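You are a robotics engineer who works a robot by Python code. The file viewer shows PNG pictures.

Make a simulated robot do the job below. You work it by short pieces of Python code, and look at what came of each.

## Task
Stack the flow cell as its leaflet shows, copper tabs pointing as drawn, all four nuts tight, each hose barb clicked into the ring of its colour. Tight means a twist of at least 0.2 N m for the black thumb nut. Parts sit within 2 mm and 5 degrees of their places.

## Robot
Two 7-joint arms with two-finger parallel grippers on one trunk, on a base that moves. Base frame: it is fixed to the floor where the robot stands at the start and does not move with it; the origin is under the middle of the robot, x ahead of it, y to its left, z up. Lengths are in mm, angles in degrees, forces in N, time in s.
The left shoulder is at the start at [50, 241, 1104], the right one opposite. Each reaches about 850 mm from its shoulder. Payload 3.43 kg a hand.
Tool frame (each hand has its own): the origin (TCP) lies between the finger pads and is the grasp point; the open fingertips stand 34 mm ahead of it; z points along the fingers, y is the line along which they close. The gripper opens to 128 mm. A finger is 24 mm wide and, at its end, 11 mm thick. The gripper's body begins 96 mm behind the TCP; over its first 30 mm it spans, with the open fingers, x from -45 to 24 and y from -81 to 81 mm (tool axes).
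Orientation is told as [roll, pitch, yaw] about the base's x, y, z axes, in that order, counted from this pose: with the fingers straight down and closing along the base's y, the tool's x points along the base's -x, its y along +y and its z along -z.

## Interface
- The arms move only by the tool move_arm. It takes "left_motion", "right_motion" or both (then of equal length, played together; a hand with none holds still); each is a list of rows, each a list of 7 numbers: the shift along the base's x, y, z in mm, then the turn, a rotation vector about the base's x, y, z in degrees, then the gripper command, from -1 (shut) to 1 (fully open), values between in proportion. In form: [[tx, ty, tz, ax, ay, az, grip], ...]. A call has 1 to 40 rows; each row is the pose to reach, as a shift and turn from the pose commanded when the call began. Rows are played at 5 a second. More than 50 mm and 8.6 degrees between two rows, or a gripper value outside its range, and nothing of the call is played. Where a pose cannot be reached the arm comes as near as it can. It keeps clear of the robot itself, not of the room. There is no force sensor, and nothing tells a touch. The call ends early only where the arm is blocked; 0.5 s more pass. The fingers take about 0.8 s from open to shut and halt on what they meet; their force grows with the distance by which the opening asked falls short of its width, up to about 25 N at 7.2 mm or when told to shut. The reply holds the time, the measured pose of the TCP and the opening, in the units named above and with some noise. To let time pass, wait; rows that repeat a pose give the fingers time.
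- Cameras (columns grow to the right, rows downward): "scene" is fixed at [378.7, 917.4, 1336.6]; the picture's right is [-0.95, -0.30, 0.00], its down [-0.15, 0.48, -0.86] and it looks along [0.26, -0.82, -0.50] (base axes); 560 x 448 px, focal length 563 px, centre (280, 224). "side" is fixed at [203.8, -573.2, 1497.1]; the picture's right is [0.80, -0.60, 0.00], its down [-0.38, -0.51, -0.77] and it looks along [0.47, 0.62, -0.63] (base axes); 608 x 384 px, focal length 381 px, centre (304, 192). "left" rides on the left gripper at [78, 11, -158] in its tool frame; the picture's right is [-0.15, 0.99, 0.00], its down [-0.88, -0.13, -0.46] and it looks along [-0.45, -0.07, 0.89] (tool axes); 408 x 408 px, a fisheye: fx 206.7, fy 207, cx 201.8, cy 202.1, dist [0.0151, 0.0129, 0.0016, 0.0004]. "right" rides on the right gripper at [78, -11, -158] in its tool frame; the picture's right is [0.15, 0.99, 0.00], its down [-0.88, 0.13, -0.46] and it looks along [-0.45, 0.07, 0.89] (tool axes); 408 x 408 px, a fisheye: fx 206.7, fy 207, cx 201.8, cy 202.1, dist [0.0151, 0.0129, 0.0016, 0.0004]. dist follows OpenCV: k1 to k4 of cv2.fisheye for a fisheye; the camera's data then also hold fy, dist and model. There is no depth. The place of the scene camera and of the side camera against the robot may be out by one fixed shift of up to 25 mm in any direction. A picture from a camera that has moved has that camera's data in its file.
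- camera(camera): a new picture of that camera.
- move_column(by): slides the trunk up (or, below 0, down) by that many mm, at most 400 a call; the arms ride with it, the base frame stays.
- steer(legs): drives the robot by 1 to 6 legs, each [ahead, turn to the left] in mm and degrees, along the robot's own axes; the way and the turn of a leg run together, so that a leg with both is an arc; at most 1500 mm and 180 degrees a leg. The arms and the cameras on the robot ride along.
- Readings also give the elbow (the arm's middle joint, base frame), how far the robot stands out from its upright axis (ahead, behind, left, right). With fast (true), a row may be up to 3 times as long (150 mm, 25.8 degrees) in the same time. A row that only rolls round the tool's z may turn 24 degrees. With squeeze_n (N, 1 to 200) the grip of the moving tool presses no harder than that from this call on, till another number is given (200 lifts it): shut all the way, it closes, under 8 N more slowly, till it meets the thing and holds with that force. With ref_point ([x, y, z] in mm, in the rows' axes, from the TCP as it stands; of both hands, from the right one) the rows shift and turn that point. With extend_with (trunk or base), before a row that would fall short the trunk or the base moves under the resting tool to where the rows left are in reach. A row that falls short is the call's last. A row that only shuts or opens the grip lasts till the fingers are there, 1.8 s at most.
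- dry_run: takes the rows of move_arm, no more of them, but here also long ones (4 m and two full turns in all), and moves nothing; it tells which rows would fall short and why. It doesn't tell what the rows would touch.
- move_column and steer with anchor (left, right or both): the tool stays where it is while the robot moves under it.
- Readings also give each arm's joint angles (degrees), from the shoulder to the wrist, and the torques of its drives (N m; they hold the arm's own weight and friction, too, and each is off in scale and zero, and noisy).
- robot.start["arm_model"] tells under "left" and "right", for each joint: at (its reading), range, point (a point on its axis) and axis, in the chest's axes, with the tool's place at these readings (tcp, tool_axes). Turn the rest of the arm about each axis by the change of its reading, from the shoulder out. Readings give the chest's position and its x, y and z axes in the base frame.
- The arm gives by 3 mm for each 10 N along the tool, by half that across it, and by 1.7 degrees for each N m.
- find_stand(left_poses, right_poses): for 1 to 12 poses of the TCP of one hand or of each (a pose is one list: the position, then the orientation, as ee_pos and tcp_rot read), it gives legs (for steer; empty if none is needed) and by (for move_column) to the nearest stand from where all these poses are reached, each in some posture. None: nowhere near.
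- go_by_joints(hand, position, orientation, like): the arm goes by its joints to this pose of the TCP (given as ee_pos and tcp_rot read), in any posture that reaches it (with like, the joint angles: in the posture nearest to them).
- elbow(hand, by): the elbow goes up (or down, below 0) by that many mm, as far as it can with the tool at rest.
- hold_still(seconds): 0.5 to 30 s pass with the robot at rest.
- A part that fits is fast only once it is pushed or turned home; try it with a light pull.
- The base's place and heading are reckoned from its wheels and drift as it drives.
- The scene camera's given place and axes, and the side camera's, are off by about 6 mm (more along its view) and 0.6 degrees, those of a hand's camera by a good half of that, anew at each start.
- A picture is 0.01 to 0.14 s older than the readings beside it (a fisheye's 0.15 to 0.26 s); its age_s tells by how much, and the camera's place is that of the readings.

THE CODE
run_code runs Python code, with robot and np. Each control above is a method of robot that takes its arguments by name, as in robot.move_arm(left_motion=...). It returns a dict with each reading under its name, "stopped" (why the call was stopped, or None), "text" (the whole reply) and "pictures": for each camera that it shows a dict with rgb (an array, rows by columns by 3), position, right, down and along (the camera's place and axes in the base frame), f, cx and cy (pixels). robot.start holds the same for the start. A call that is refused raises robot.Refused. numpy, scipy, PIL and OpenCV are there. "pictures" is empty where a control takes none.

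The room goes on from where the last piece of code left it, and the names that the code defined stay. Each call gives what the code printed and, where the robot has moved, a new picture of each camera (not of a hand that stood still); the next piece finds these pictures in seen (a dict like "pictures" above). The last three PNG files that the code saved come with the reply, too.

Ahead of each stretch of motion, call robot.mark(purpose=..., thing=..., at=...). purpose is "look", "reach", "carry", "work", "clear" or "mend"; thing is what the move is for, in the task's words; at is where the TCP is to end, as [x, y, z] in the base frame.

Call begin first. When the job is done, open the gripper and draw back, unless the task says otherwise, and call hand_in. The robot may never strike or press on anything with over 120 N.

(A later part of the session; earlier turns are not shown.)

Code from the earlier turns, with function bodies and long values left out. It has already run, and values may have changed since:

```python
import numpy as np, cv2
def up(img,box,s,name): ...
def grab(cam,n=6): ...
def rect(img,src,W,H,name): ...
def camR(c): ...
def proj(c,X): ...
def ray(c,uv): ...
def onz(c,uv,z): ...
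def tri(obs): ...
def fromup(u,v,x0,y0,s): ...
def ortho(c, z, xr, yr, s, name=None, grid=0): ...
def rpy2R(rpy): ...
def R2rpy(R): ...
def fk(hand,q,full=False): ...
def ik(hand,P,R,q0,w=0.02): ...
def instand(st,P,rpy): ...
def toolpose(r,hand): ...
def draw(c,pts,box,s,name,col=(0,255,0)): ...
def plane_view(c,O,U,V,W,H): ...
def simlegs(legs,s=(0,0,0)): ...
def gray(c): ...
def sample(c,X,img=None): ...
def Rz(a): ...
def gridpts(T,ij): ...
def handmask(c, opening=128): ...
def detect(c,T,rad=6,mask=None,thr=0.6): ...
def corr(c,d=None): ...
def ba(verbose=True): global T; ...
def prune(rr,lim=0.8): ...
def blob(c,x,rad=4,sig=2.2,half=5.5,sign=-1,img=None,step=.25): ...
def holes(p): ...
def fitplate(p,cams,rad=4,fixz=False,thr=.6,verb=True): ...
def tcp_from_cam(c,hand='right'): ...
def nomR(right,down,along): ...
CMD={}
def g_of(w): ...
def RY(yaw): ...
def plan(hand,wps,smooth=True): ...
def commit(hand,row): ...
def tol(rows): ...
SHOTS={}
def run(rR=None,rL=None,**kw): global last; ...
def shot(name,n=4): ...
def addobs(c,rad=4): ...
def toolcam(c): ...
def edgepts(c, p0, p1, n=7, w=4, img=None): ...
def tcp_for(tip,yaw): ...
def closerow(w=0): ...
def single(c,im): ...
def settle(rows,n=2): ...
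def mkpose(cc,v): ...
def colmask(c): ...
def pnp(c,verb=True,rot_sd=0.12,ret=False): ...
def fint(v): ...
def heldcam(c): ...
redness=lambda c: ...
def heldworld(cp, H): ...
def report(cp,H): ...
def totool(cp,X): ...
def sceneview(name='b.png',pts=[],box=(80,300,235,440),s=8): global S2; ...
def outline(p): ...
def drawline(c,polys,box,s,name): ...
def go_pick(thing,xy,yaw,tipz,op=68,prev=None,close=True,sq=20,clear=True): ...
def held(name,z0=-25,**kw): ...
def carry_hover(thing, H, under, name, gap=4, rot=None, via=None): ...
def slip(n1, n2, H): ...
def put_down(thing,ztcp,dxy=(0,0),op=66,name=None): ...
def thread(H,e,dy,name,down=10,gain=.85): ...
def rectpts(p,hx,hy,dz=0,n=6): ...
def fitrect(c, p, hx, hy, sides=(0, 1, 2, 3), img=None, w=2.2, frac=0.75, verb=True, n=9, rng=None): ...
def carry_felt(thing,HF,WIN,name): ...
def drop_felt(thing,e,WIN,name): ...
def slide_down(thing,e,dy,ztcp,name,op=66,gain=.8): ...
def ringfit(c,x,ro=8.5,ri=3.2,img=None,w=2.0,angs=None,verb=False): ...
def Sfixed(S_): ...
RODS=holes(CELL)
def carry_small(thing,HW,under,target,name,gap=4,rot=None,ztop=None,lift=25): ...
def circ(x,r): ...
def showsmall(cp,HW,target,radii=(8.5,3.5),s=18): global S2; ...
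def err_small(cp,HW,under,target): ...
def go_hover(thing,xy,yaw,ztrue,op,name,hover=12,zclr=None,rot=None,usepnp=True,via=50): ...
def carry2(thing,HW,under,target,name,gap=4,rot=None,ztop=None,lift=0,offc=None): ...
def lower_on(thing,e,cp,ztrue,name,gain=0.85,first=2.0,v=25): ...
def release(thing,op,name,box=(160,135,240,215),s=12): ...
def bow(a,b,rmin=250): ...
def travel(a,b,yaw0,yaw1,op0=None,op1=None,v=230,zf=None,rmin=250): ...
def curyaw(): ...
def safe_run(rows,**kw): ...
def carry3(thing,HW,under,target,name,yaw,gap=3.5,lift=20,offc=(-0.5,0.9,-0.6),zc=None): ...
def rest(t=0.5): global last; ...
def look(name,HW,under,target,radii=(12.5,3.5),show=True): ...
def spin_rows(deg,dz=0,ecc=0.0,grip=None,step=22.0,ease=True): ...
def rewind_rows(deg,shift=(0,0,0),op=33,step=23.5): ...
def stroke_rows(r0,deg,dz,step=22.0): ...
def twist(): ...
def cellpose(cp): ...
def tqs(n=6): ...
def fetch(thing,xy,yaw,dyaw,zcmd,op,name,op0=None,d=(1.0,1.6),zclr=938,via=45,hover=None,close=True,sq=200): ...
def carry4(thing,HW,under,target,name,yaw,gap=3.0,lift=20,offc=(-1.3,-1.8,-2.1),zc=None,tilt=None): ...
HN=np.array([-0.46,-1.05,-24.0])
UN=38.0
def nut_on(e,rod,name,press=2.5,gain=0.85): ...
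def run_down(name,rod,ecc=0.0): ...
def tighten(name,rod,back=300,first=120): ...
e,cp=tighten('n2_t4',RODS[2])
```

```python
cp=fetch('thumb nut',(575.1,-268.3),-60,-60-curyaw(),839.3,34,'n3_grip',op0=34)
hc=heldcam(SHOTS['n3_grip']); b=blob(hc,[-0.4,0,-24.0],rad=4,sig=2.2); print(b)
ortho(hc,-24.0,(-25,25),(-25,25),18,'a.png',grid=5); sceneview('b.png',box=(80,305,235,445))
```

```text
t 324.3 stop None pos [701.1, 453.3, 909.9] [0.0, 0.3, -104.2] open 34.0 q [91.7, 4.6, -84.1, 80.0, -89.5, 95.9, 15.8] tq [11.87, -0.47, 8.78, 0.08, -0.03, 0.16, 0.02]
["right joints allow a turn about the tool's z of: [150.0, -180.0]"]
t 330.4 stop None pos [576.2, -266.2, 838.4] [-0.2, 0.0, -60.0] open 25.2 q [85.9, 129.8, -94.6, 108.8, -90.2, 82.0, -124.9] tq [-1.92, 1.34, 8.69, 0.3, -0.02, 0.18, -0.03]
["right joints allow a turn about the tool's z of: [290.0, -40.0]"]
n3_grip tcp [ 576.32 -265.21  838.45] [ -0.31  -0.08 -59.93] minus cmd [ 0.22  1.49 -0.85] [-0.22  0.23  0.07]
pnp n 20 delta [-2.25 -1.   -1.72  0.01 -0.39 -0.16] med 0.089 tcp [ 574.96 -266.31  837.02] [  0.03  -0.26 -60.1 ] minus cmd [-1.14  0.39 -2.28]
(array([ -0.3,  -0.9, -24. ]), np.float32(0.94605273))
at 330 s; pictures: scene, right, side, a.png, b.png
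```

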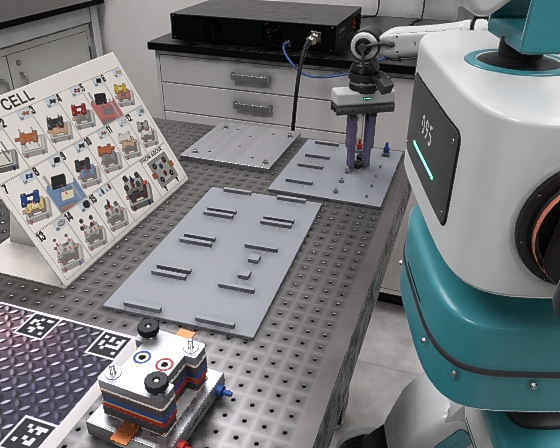

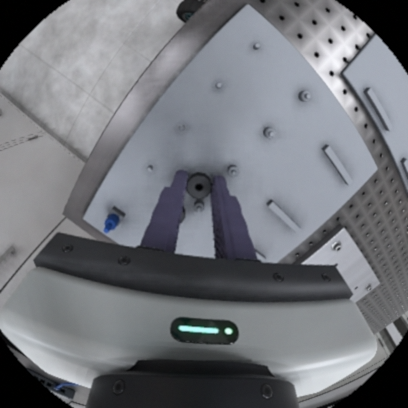

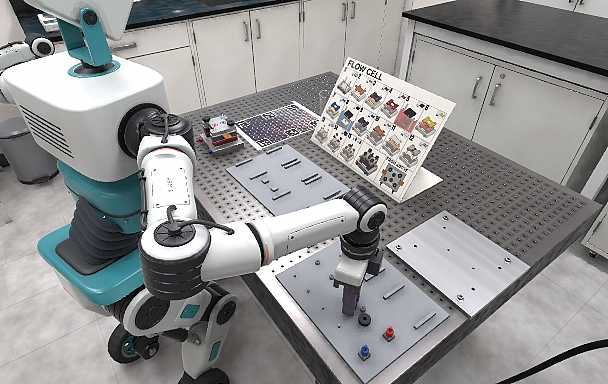

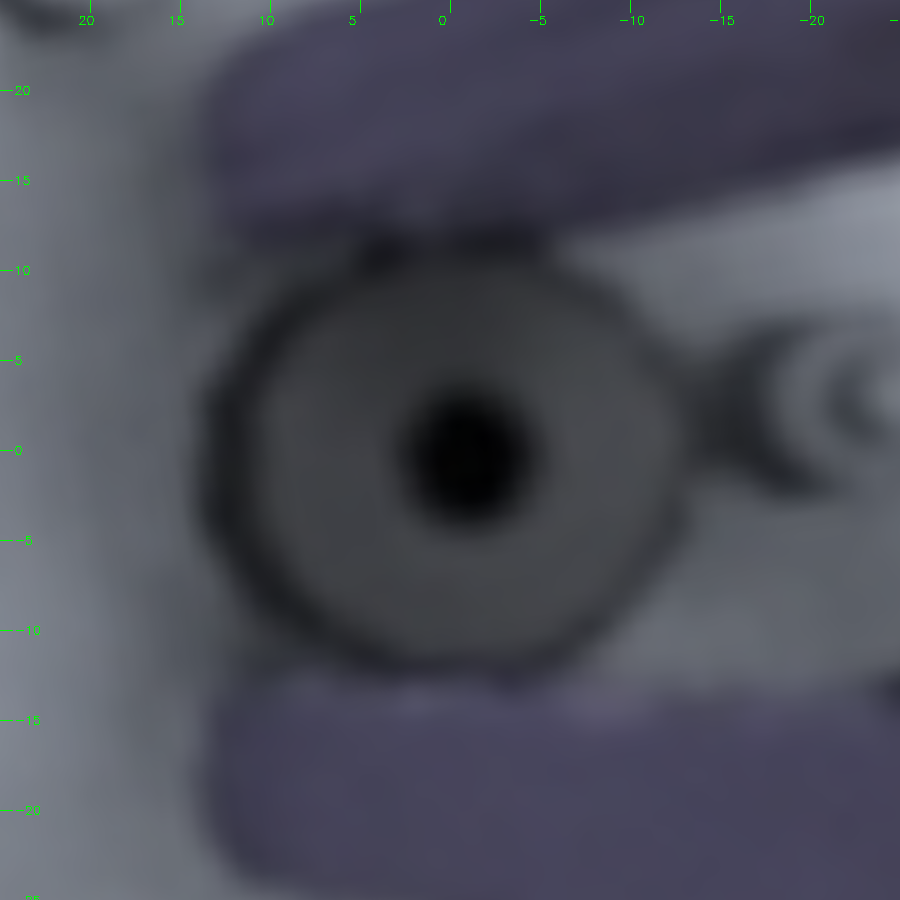

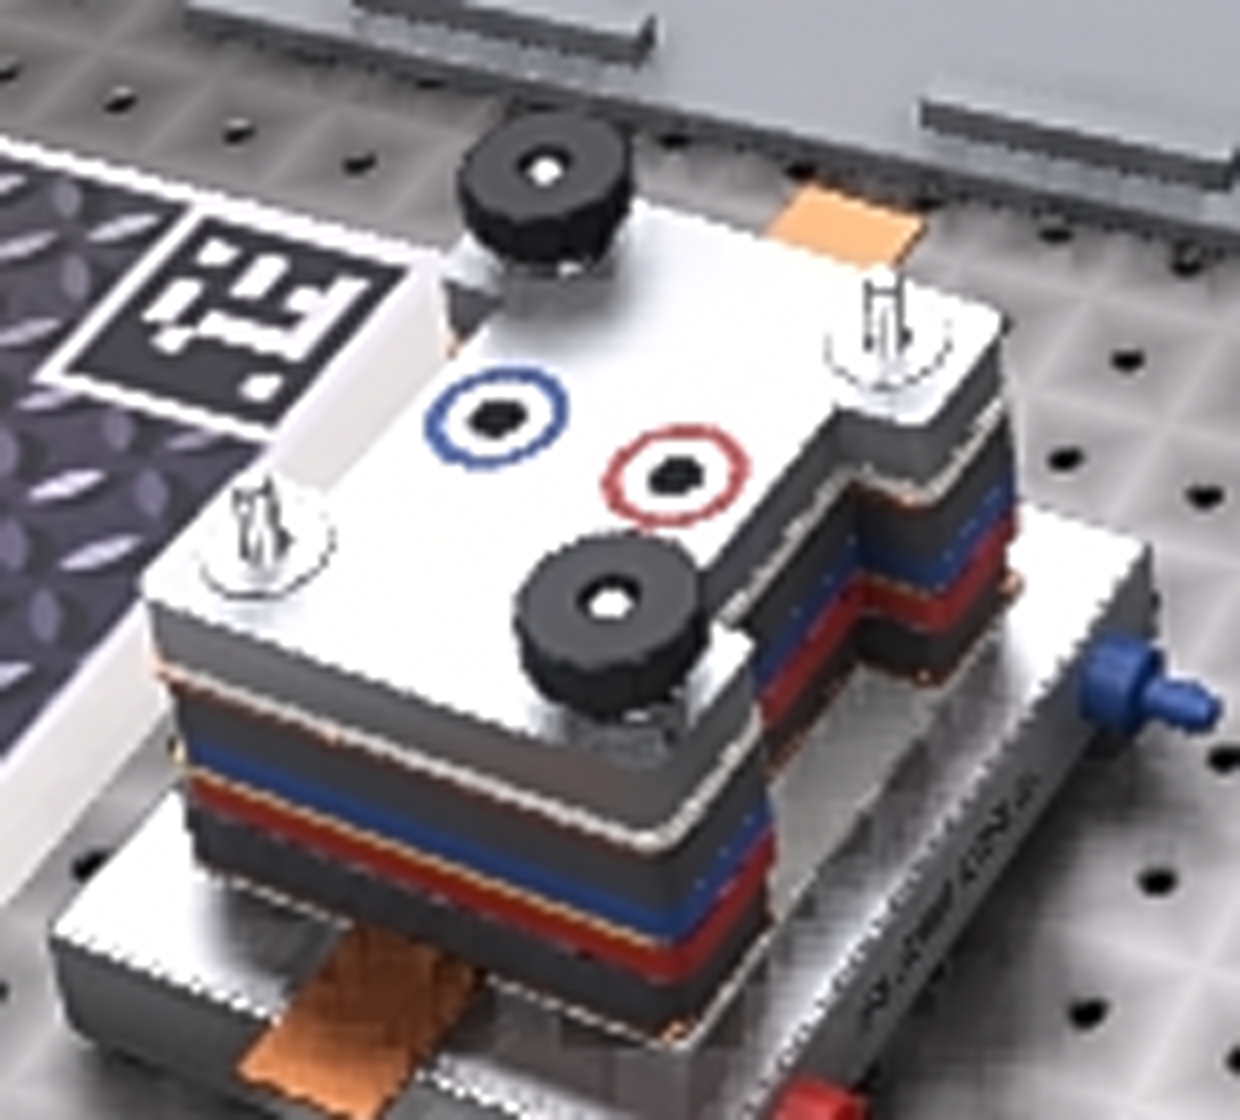

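```python
HN=np.array([-0.4,-0.9,-24.0]); UN=38.0
e,cp=carry4('thumb nut',HN,UN,RODS[1],'n3_over',69,offc=(-1.2,-2.1,-1.6))
print(cellpose(cp)); showsmall(cp,HN,RODS[1],radii=(12.5,3.5))
```

```text
t 335.9 stop None pos [707.9, 522.8, 924.6] [0.1, 0.1, 68.9] open 25.2 q [93.8, -11.0, -84.0, 56.4, -89.7, 96.6, -165.2] tq [11.9, 0.26, 7.32, 0.17, -0.02, 0.15, -0.02]
["right joints allow a turn about the tool's z of: [340.0, 0.0]"]
t 336.4 pos [707.7, 522.8, 924.6] [0.1, 0.1, 68.9] open 25.2 tq [12.24, 0.73, 7.53, 0.46, -0.02, 0.19, -0.04]
n3_over tcp [707.28 524.24 925.48] [ 0.04  0.1  68.85] minus cmd [-0.25  0.13 -0.62] [-0.08  0.07 -0.15]
pnp n 104 delta [-1.56 -2.64 -0.7   0.2  -0.04  0.03] med 0.095 tcp [705.79 522.16 925.05] [ 0.07 -0.1  68.88] minus cmd [-1.74 -1.95 -1.05]
underside minus target [-0.56  0.23  3.55]
[(array([659.93, 491.81]), 0.96), (array([689.92, 489.01]), 0.96)]
at 336 s; pictures: scene, right, side, a.png, b.png
```

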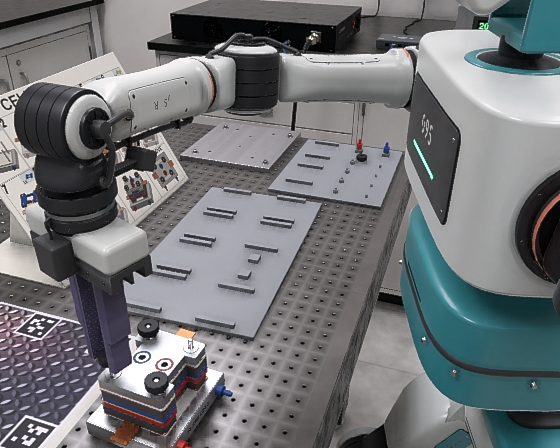

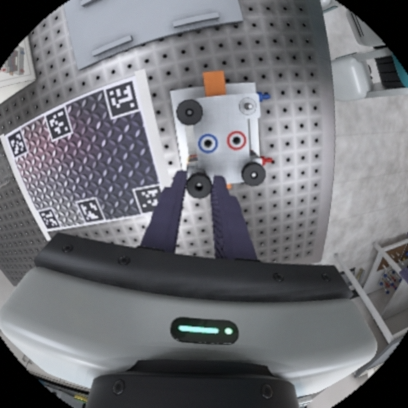

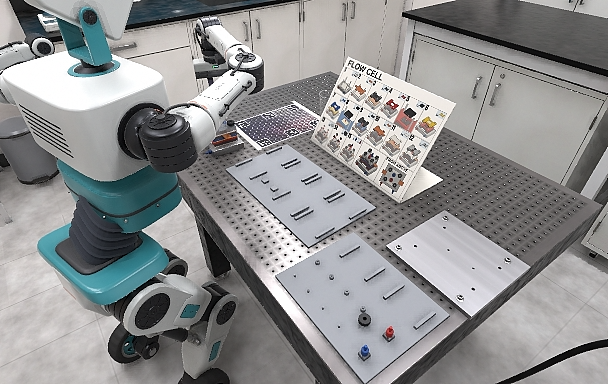

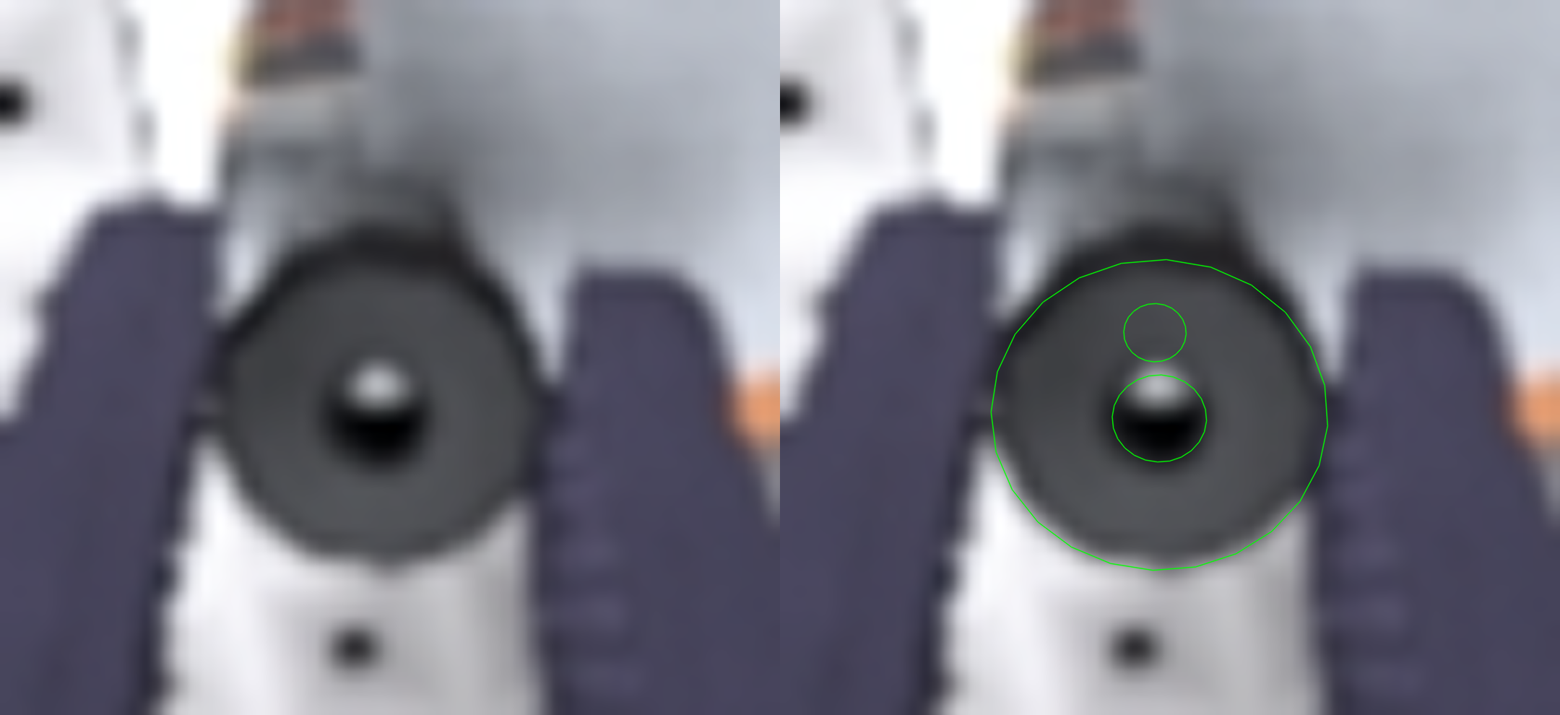

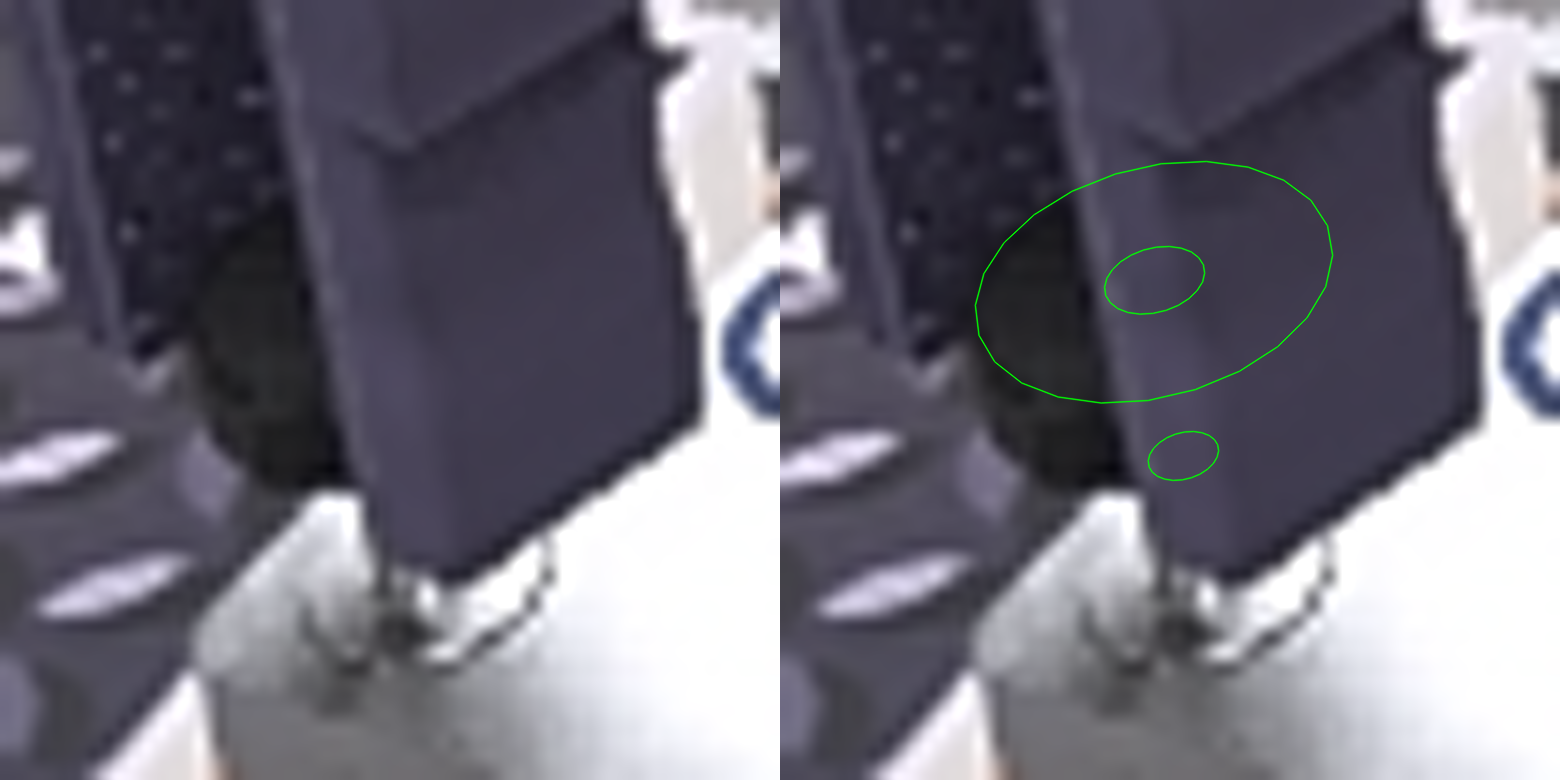

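```python
e,cp=nut_on(e,RODS[1],'n3_on',gain=0.7)
if -9<e[2]<-7.2 and np.hypot(*e[:2])<0.9:
    e,cp=run_down('n3_t3',RODS[1],ecc=0.1)
```

```text
t 338.2 stop None pos [707.2, 523.5, 913.4] [0.0, 0.1, 69.0] open 25.2 q [92.6, -10.7, -84.8, 56.9, -90.4, 95.5, -165.0] tq [9.53, 0.4, 5.21, 0.09, -0.03, -0.06, -0.07]
["right joints allow a turn about the tool's z of: [330.0, 0.0]"]
t 338.7 pos [707.2, 523.5, 913.4] [0.0, 0.1, 69.0] open 25.2 tq [9.95, 0.4, 5.41, 0.4, -0.05, 0.03, 0.01]
n3_on tcp [708.62 523.29 914.07] [ 0.01  0.1  68.78] minus cmd [ 0.7  -0.66  2.02] [-0.09  0.05 -0.22]
pnp n 97 delta [-2.51 -2.6  -1.09  0.28 -0.09  0.13] med 0.098 tcp [706.19 521.52 913.37] [ 0.03 -0.2  68.91] minus cmd [-1.73 -2.42  1.32]
underside minus target [-0.12 -0.35 -8.12]
held [  1.84  -3.67 -24.  ]
t 342.3 stop None pos [708.9, 522.9, 912.9] [-0.1, 0.1, 99.3] open 25.2 q [93.3, -10.6, -85.8, 57.1, -89.3, 94.9, 164.7] tq [9.88, 0.56, 5.4, 0.09, 0.04, 0.06, 0.03]
["right joints allow a turn about the tool's z of: [0.0, -330.0]"]
(0.03, np.float64(0.3), 25.2)
t 350.5 stop None pos [709.3, 523.6, 910.0] [0.0, 0.3, 99.1] open 23.8 q [93.6, -10.7, -86.7, 56.9, -88.6, 94.5, 164.8] tq [12.38, -1.46, 7.88, 0.62, 0.05, -0.4, -0.01]
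["right joints allow a turn about the tool's z of: [0.0, -330.0]"]
(-0.01, np.float64(0.1), 23.8)
t 358.9 stop None pos [708.1, 523.1, 910.3] [-0.3, 0.0, 98.8] open 24.1 q [92.9, -10.4, -86.1, 57.7, -89.7, 94.4, 165.6] tq [11.78, -0.57, 7.23, 0.72, 0.4, 0.68, 0.01]
["right joints allow a turn about the tool's z of: [0.0, -330.0]"]
(0.01, np.float64(-0.2), 24.1)
n3_t3 tcp [708.15 524.9  909.7 ] [-0.26  0.04 98.69] minus cmd [ 0.26  1.05 -1.65] [ 0.   -0.27 -0.31]
pnp n 2 delta [ 0.44  1.46 -0.39 -0.01  0.01 -0.38] med 0.019 tcp [709.04 526.46 909.3 ] [-0.25  0.05 98.31] minus cmd [ 1.16  2.61 -2.05]
underside minus target [  2.45   4.7  -12.2 ]
held None
[(array([658.25, 494.5 ]), 0.46), (array([687.3 , 487.56]), 0.4)]
at 359 s; pictures: scene, right, side, a.png, b.png
```

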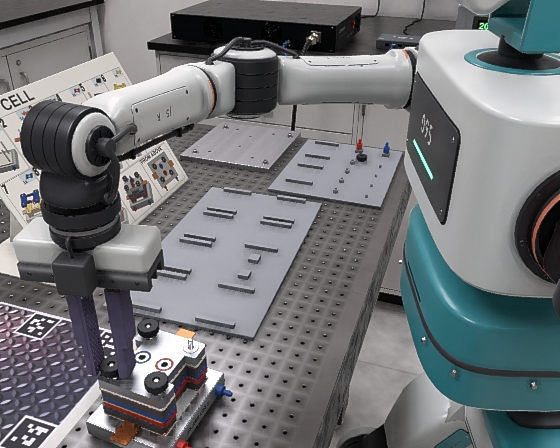

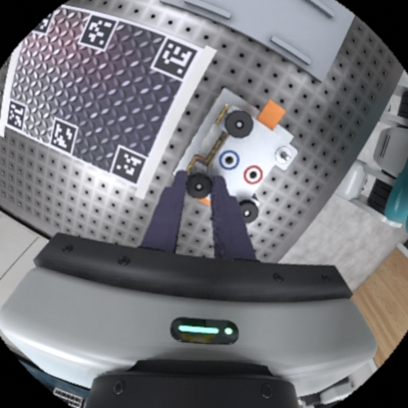

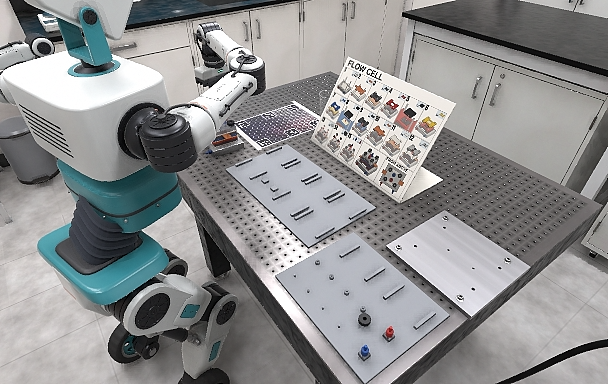

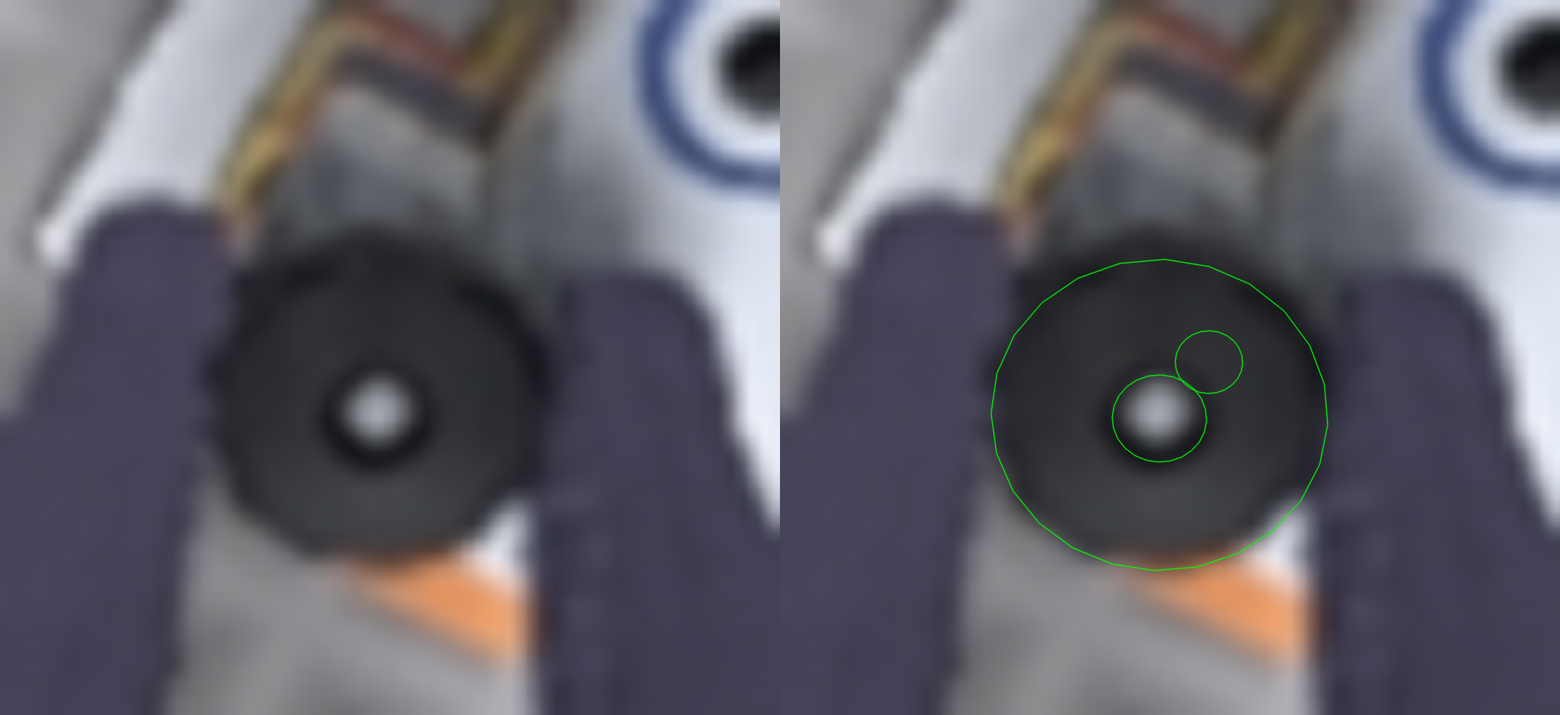

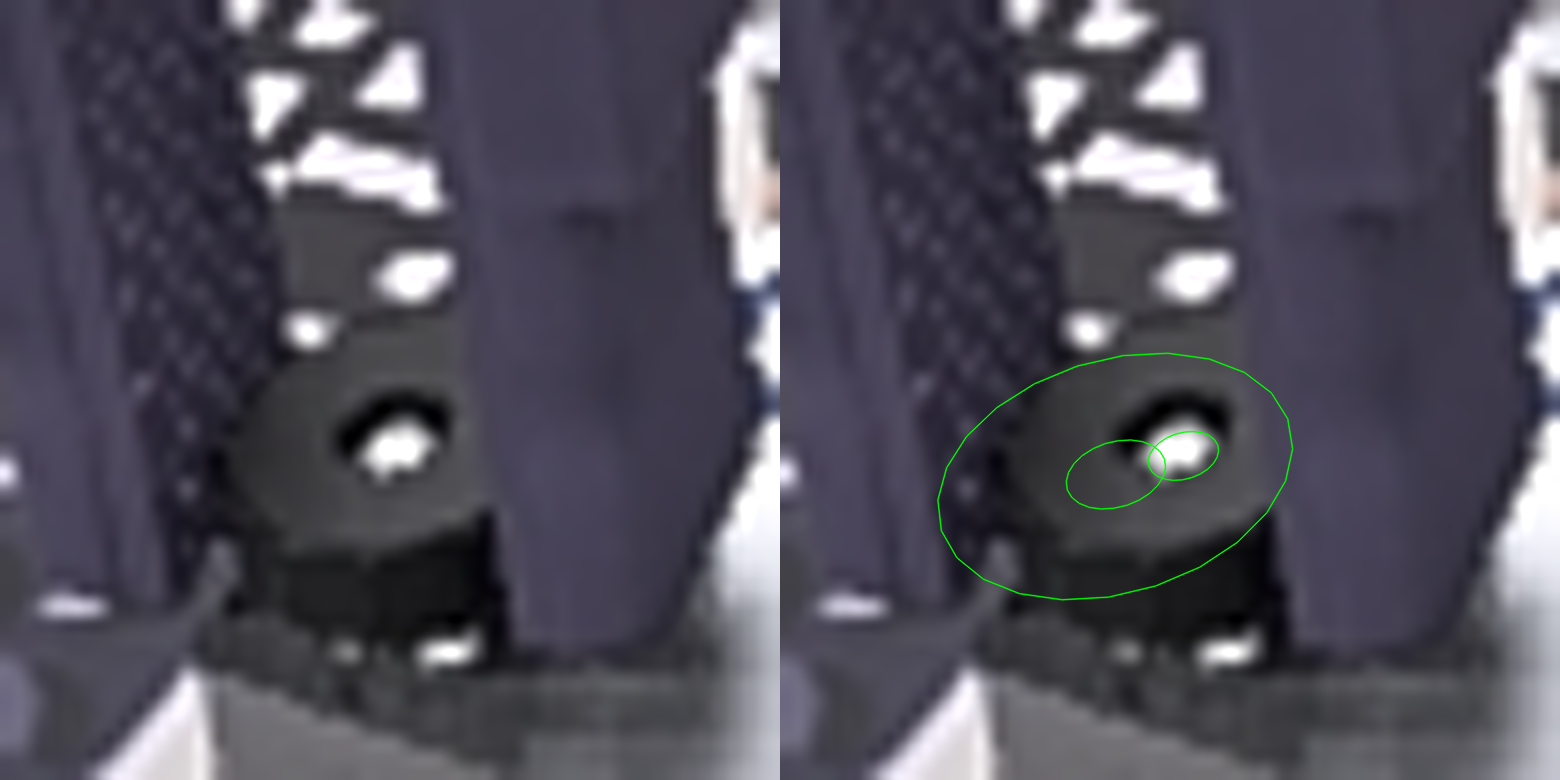

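```python
e,cp=tighten('n3_t4',RODS[1],back=330,first=150)
```

```text
t 365.7 stop None pos [708.4, 523.4, 908.5] [-0.1, 0.1, -81.0] open 25.1 q [93.3, -10.5, -86.2, 57.1, -88.8, 94.4, -15.1] tq [11.94, 1.68, 6.94, 0.54, 0.3, 1.06, 0.14]
["right joints allow a turn about the tool's z of: [180.0, -150.0]"]
t 366.6 stop None pos [708.6, 523.2, 908.5] [0.0, 0.2, -110.8] open 24.9 q [93.5, -10.3, -86.6, 57.5, -88.7, 94.0, 14.9] tq [12.26, 0.65, 6.9, 0.17, 0.2, 0.96, 0.28]
["right joints allow a turn about the tool's z of: [150.0, -180.0]"]
t 367.5 stop None pos [707.8, 522.2, 908.1] [-0.2, 0.0, -140.8] open 23.4 q [93.6, -10.2, -86.8, 57.6, -88.2, 93.9, 44.9] tq [12.4, 1.66, 7.36, 0.07, -0.05, 0.09, 0.28]
["right joints allow a turn about the tool's z of: [120.0, -210.0]"]
t 368.4 stop None pos [707.5, 522.5, 908.1] [-0.3, 0.0, -170.3] open 23.3 q [93.4, -10.3, -86.2, 57.5, -88.8, 94.4, 74.5] tq [12.27, 1.72, 7.25, -1.23, -0.38, 0.04, 0.45]
["right joints allow a turn about the tool's z of: [90.0, -240.0]"]
t 368.9 pos [707.5, 522.5, 908.1] [-0.2, -0.1, -170.5] open 23.3 tq [12.75, 2.27, 7.19, -0.77, -0.52, -0.02, 0.28]
(150, 0.14, np.float64(0.0), 25.1)
(180, 0.28, np.float64(0.2), 24.9)
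(210, 0.28, np.float64(0.2), 23.4)
(240, 0.45, np.float64(0.7), 23.3)
('rest', 0.28, np.float64(0.5), 23.3)
n3_t4 tcp [707.41 524.25 907.79] [  -0.17   -0.09 -170.49] minus cmd [-0.47  0.4  -2.87] [0.15 0.12 0.51]
pnp n 129 delta [ 0.06 -2.77  0.25  0.1   0.15  0.09] med 0.083 tcp [707.09 521.65 908.2 ] [  -0.29   -0.22 -170.4 ] minus cmd [-0.8  -2.2  -2.46]
underside minus target [ -1.07  -0.64 -13.3 ]
held None
[(array([659.74, 490.76]), 0.47), (None, 0.0)]
at 369 s; pictures: scene, right, side, a.png, b.png
```

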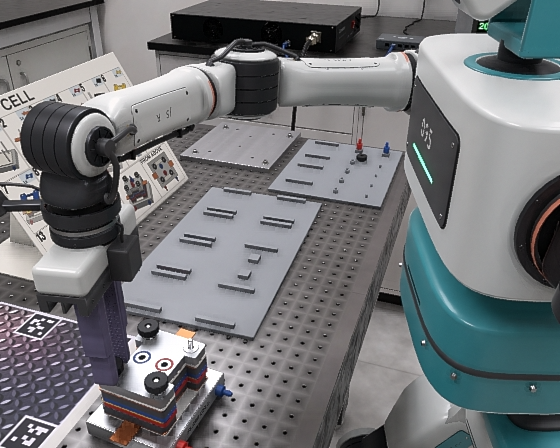

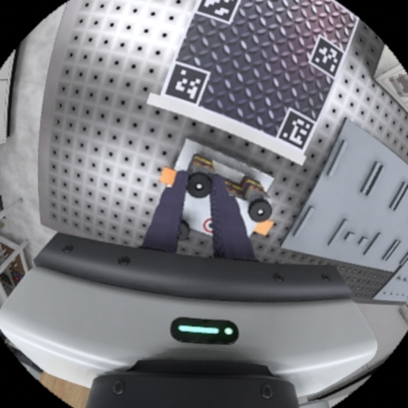

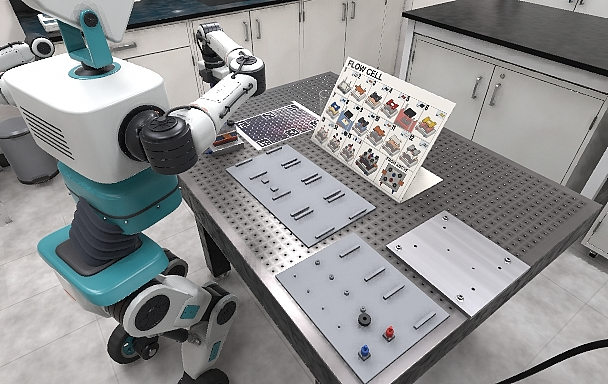

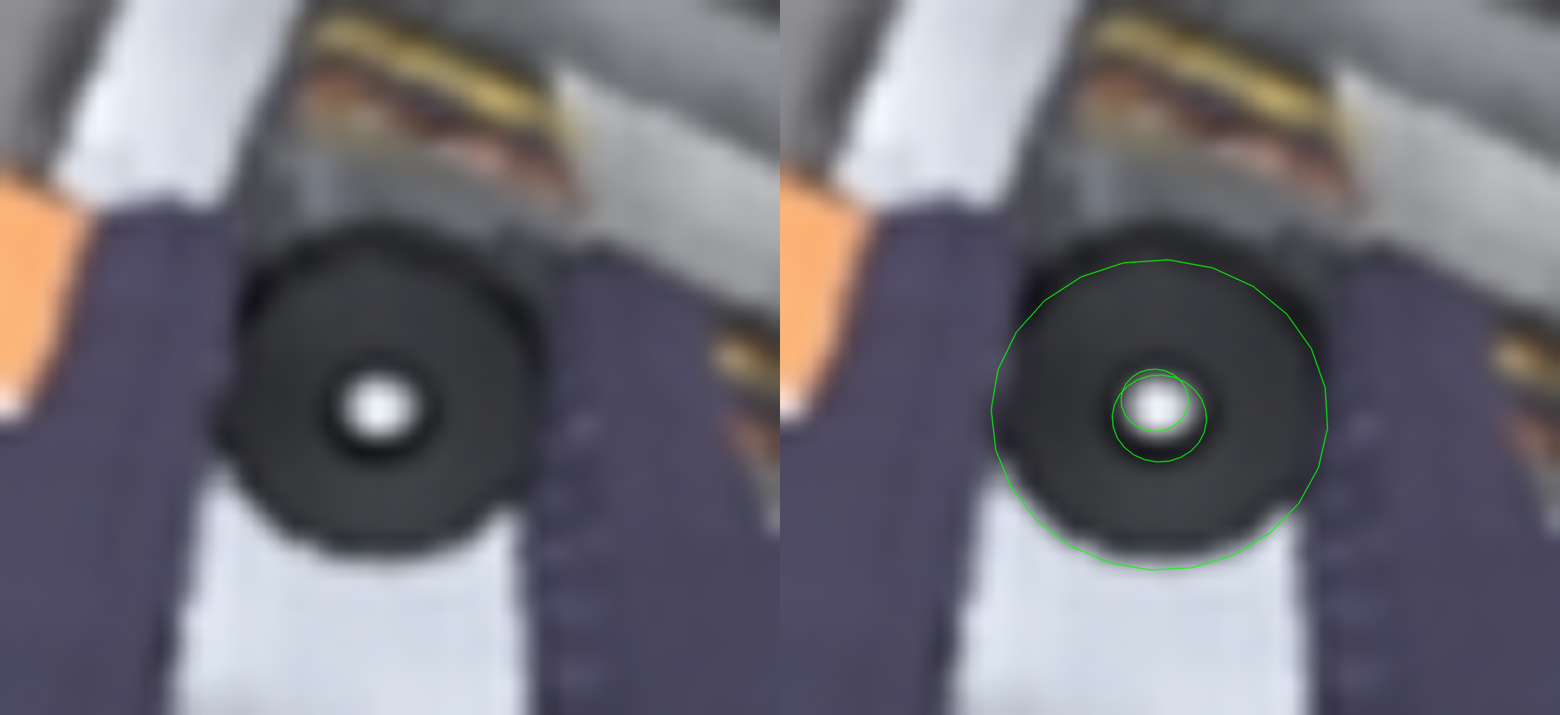

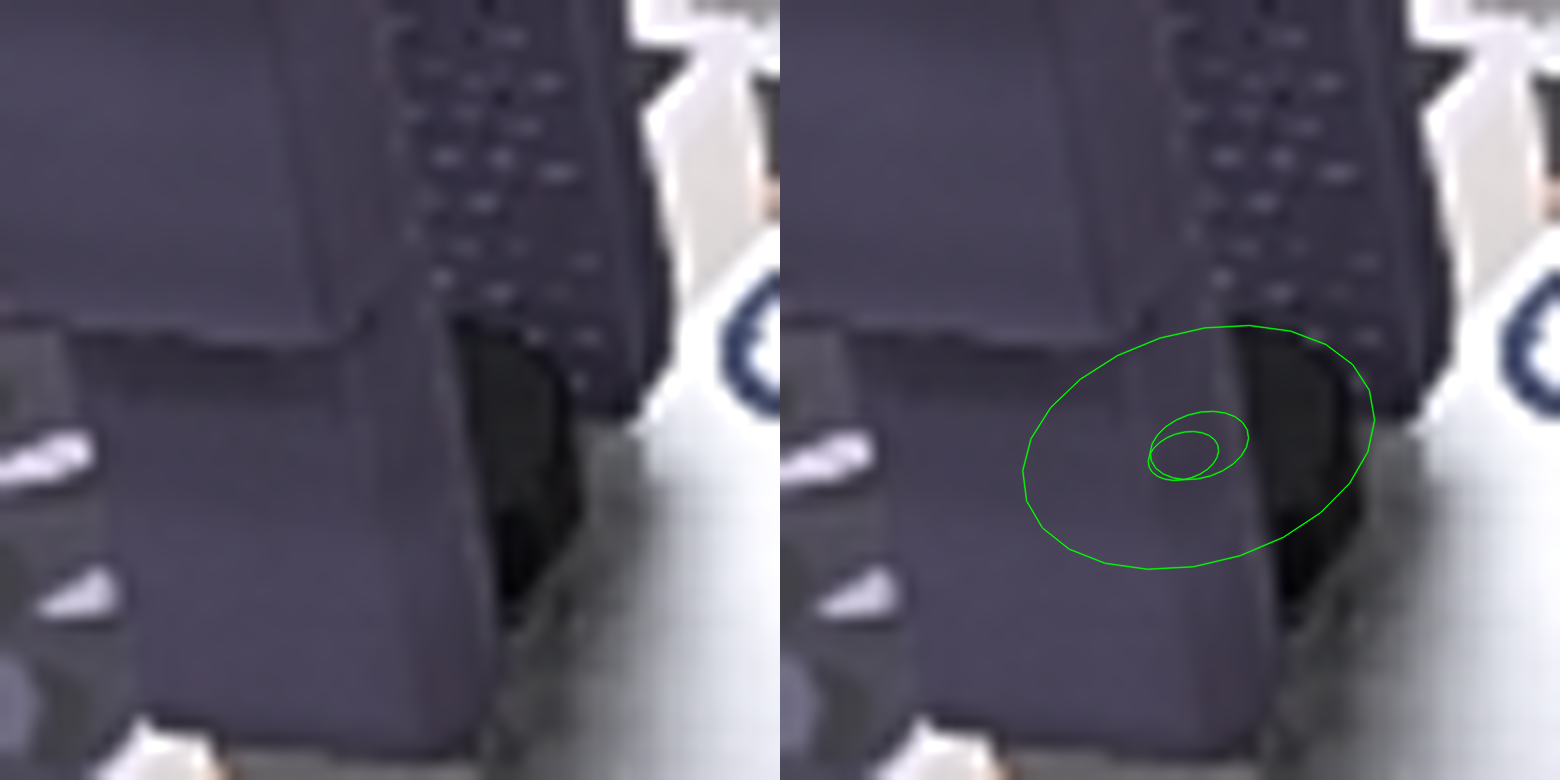

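```python
r=run(spin_rows(-30,-0.05,step=10,ease=False)); print(twist())
```

```text
t 369.8 stop None pos [707.8, 523.7, 909.2] [-0.1, -0.2, 160.0] open 23.3 q [93.5, -10.3, -86.4, 57.4, -88.5, 94.2, 104.0] tq [13.0, 4.2, 6.98, -0.69, -0.51, 0.26, 0.55]
["right joints allow a turn about the tool's z of: [60.0, -270.0]"]
(0.55, np.float64(1.0), 23.3)
at 370 s; pictures: scene, right, side
```

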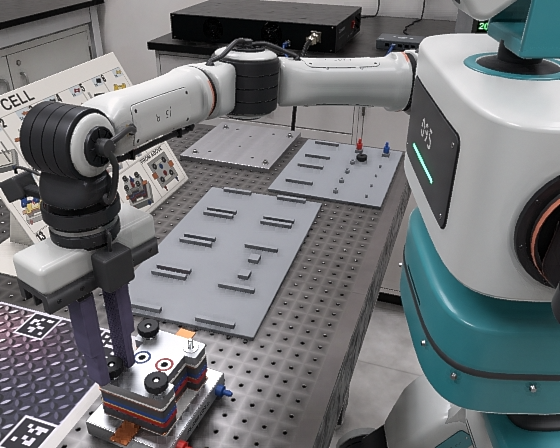

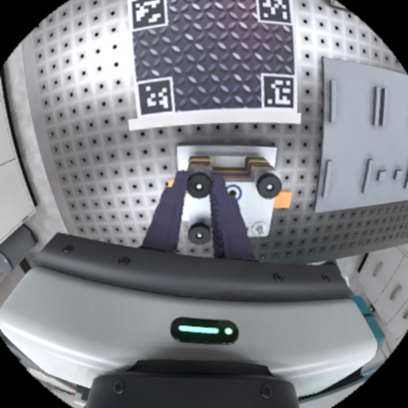

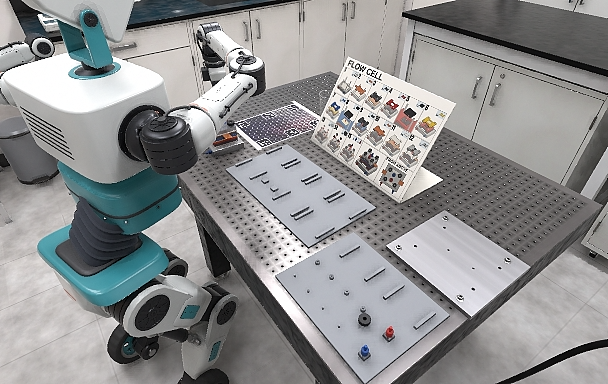

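```python
dy=(-87-curyaw())%360; print(dy)
cp=fetch('thumb nut',(573.9,-309.9),-87,dy,839.3,34,'n4_grip',op0=34,via=52)
hc=heldcam(SHOTS['n4_grip']); b=blob(hc,[-0.4,0,-24.0],rad=4,sig=2.2); print(b)
ortho(hc,-24.0,(-25,25),(-25,25),18,'a.png',grid=5); sceneview('b.png',box=(80,305,235,445))
```

```text
113.99999999999997
t 370.8 stop None pos [708.6, 524.0, 907.6] [0.0, -0.3, 158.9] open 34.1 q [93.6, -10.3, -86.4, 57.4, -88.5, 94.2, 105.1] tq [12.49, 0.7, 7.6, -0.15, -0.01, 0.22, -0.09]
["right joints allow a turn about the tool's z of: [60.0, -270.0]"]
t 377.5 stop None pos [575.2, -310.2, 837.3] [0.1, 0.2, -86.7] open 24.4 q [88.9, 128.5, -95.5, 99.2, -90.2, 83.6, -106.5] tq [-2.31, 0.18, 8.97, 0.45, -0.01, 0.17, 0.0]
["right joints allow a turn about the tool's z of: [270.0, -60.0]"]
n4_grip tcp [ 572.65 -308.81  837.76] [ -0.08   0.09 -86.82] minus cmd [-2.25 -0.51 -1.54] [0.09 0.08 0.18]
pnp n 3 delta [ 2.18 -0.86 -0.57  0.01 -0.01 -0.03] med 0.035 tcp [ 574.84 -309.66  837.18] [ -0.06   0.1  -86.85] minus cmd [-0.06 -1.36 -2.12]
(array([  0.24,   1.04, -24.  ]), np.float32(0.92552686))
at 378 s; pictures: scene, right, side, a.png, b.png
```

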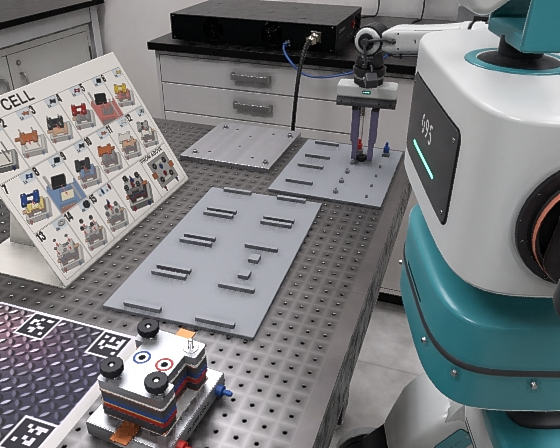

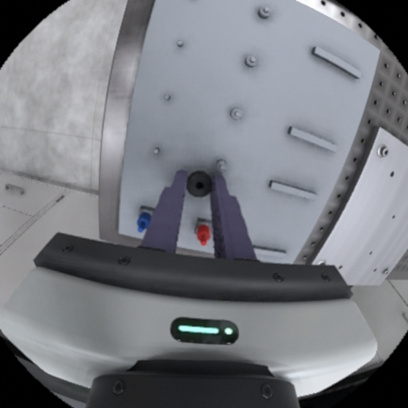

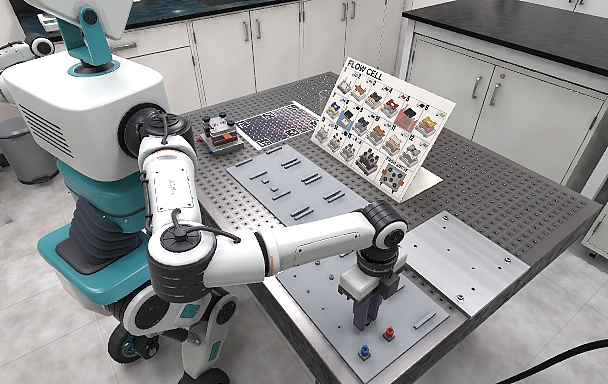

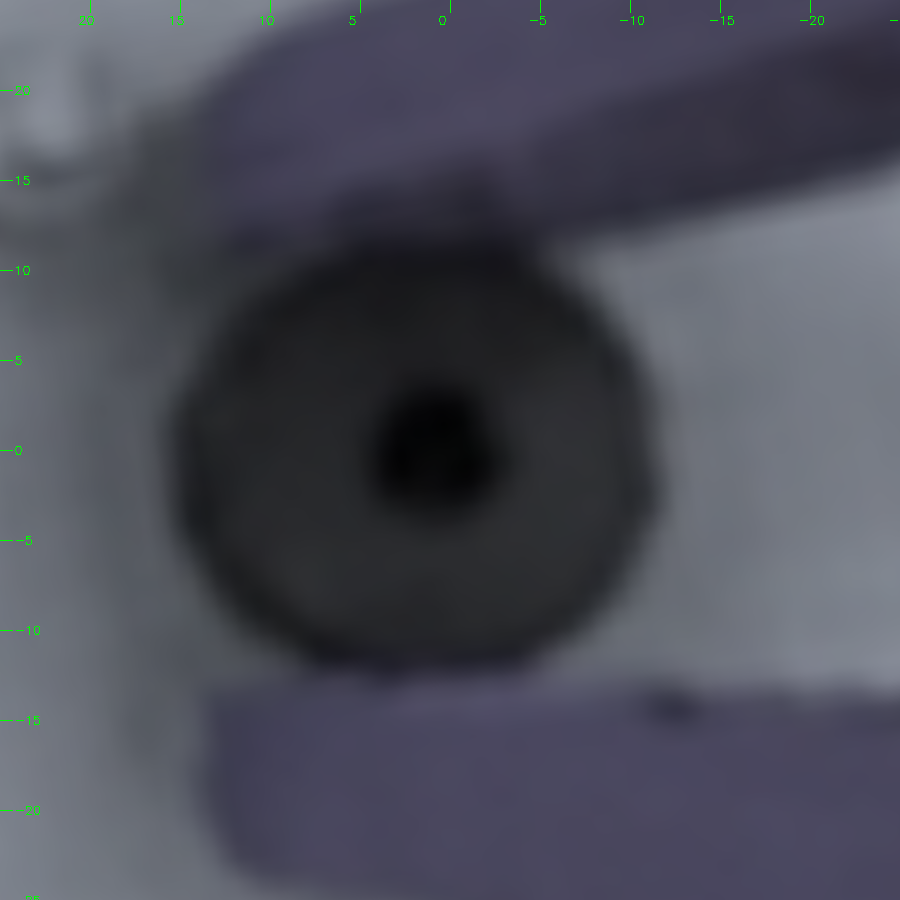

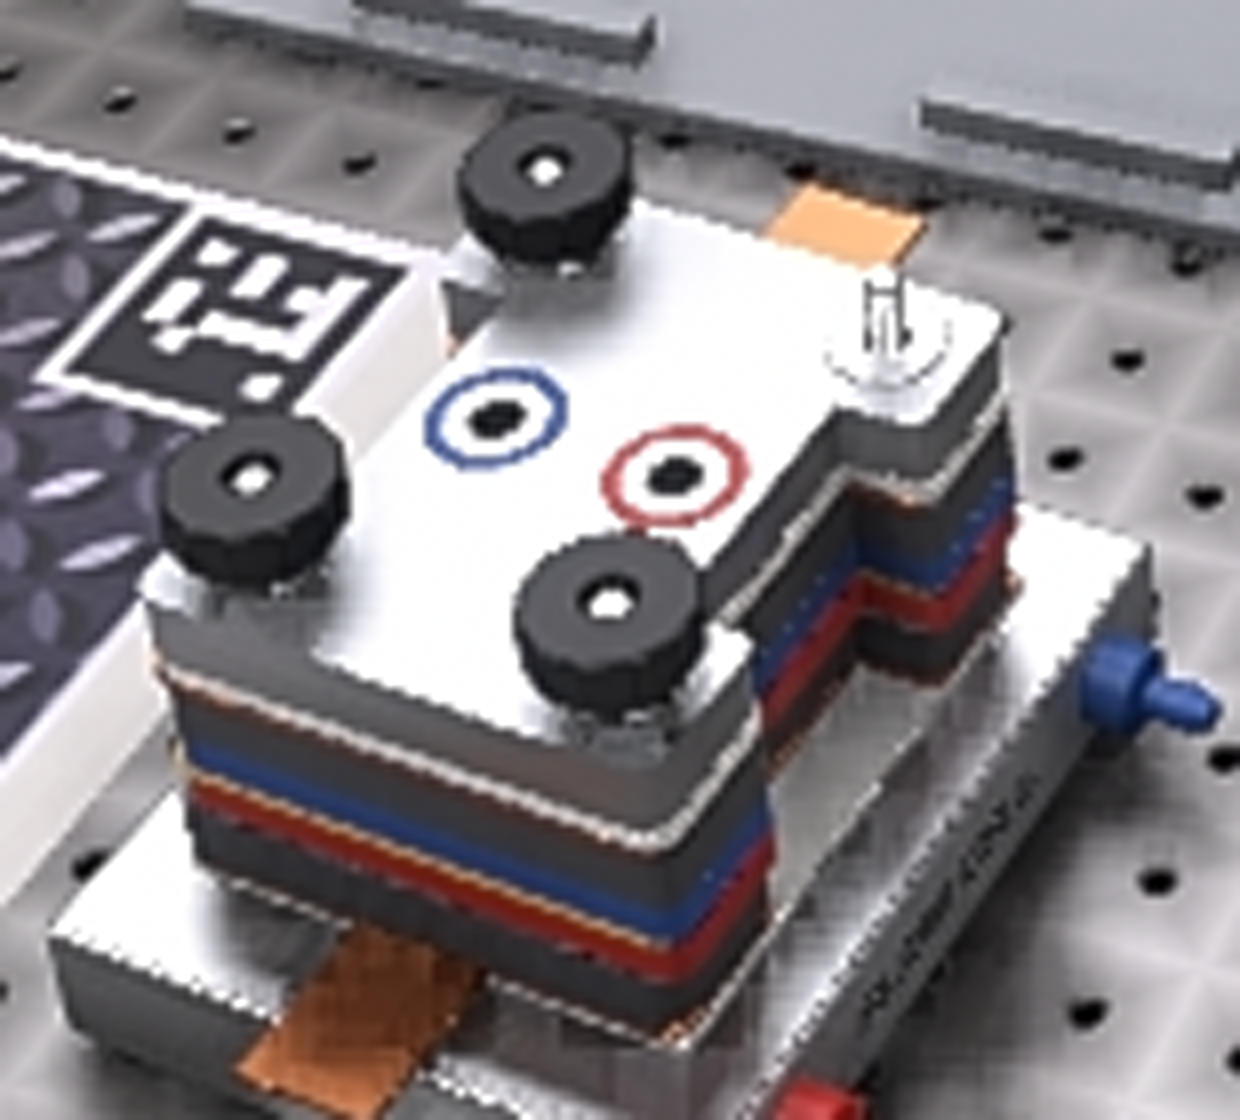

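```python
HN=np.array([-0.4,0.8,-24.0]); UN=38.0
e,cp=carry4('thumb nut',HN,UN,RODS[3],'n4_over',86,offc=(-1.2,-2.1,-1.6))
print(cellpose(cp)); showsmall(cp,HN,RODS[3],radii=(12.5,3.5)); print(blob(heldcam(SHOTS['n4_over']),HN,rad=3,sig=2.2))
```

```text
t 383.8 stop None pos [646.8, 459.4, 925.1] [0.2, 0.1, 85.8] open 24.4 q [91.3, 2.0, -81.0, 87.2, -88.8, 99.2, -164.3] tq [10.95, -0.25, 8.8, 0.54, -0.04, 0.11, 0.01]
["right joints allow a turn about the tool's z of: [340.0, 0.0]"]
t 384.3 pos [646.7, 459.3, 925.2] [0.2, 0.1, 85.8] open 24.4 tq [11.45, -0.04, 8.86, 0.33, 0.0, 0.22, -0.03]
n4_over tcp [644.46 460.32 923.72] [ 0.2   0.09 85.78] minus cmd [ 0.83 -1.   -2.38] [-0.07  0.21 -0.22]
pnp n 75 delta [-1.84 -2.05  0.44  0.11 -0.07  0.1 ] med 0.113 tcp [642.68 458.58 924.31] [ 0.14 -0.03 85.88] minus cmd [-0.95 -2.74 -1.79]
underside minus target [ 0.15 -0.61  2.8 ]
[(array([660.67, 492.52]), 0.5), (array([689.62, 489.73]), 0.58)]
(array([ -0.06,  -1.3 , -24.  ]), np.float32(0.62200177))
at 384 s; pictures: scene, right, side, a.png, b.png
```

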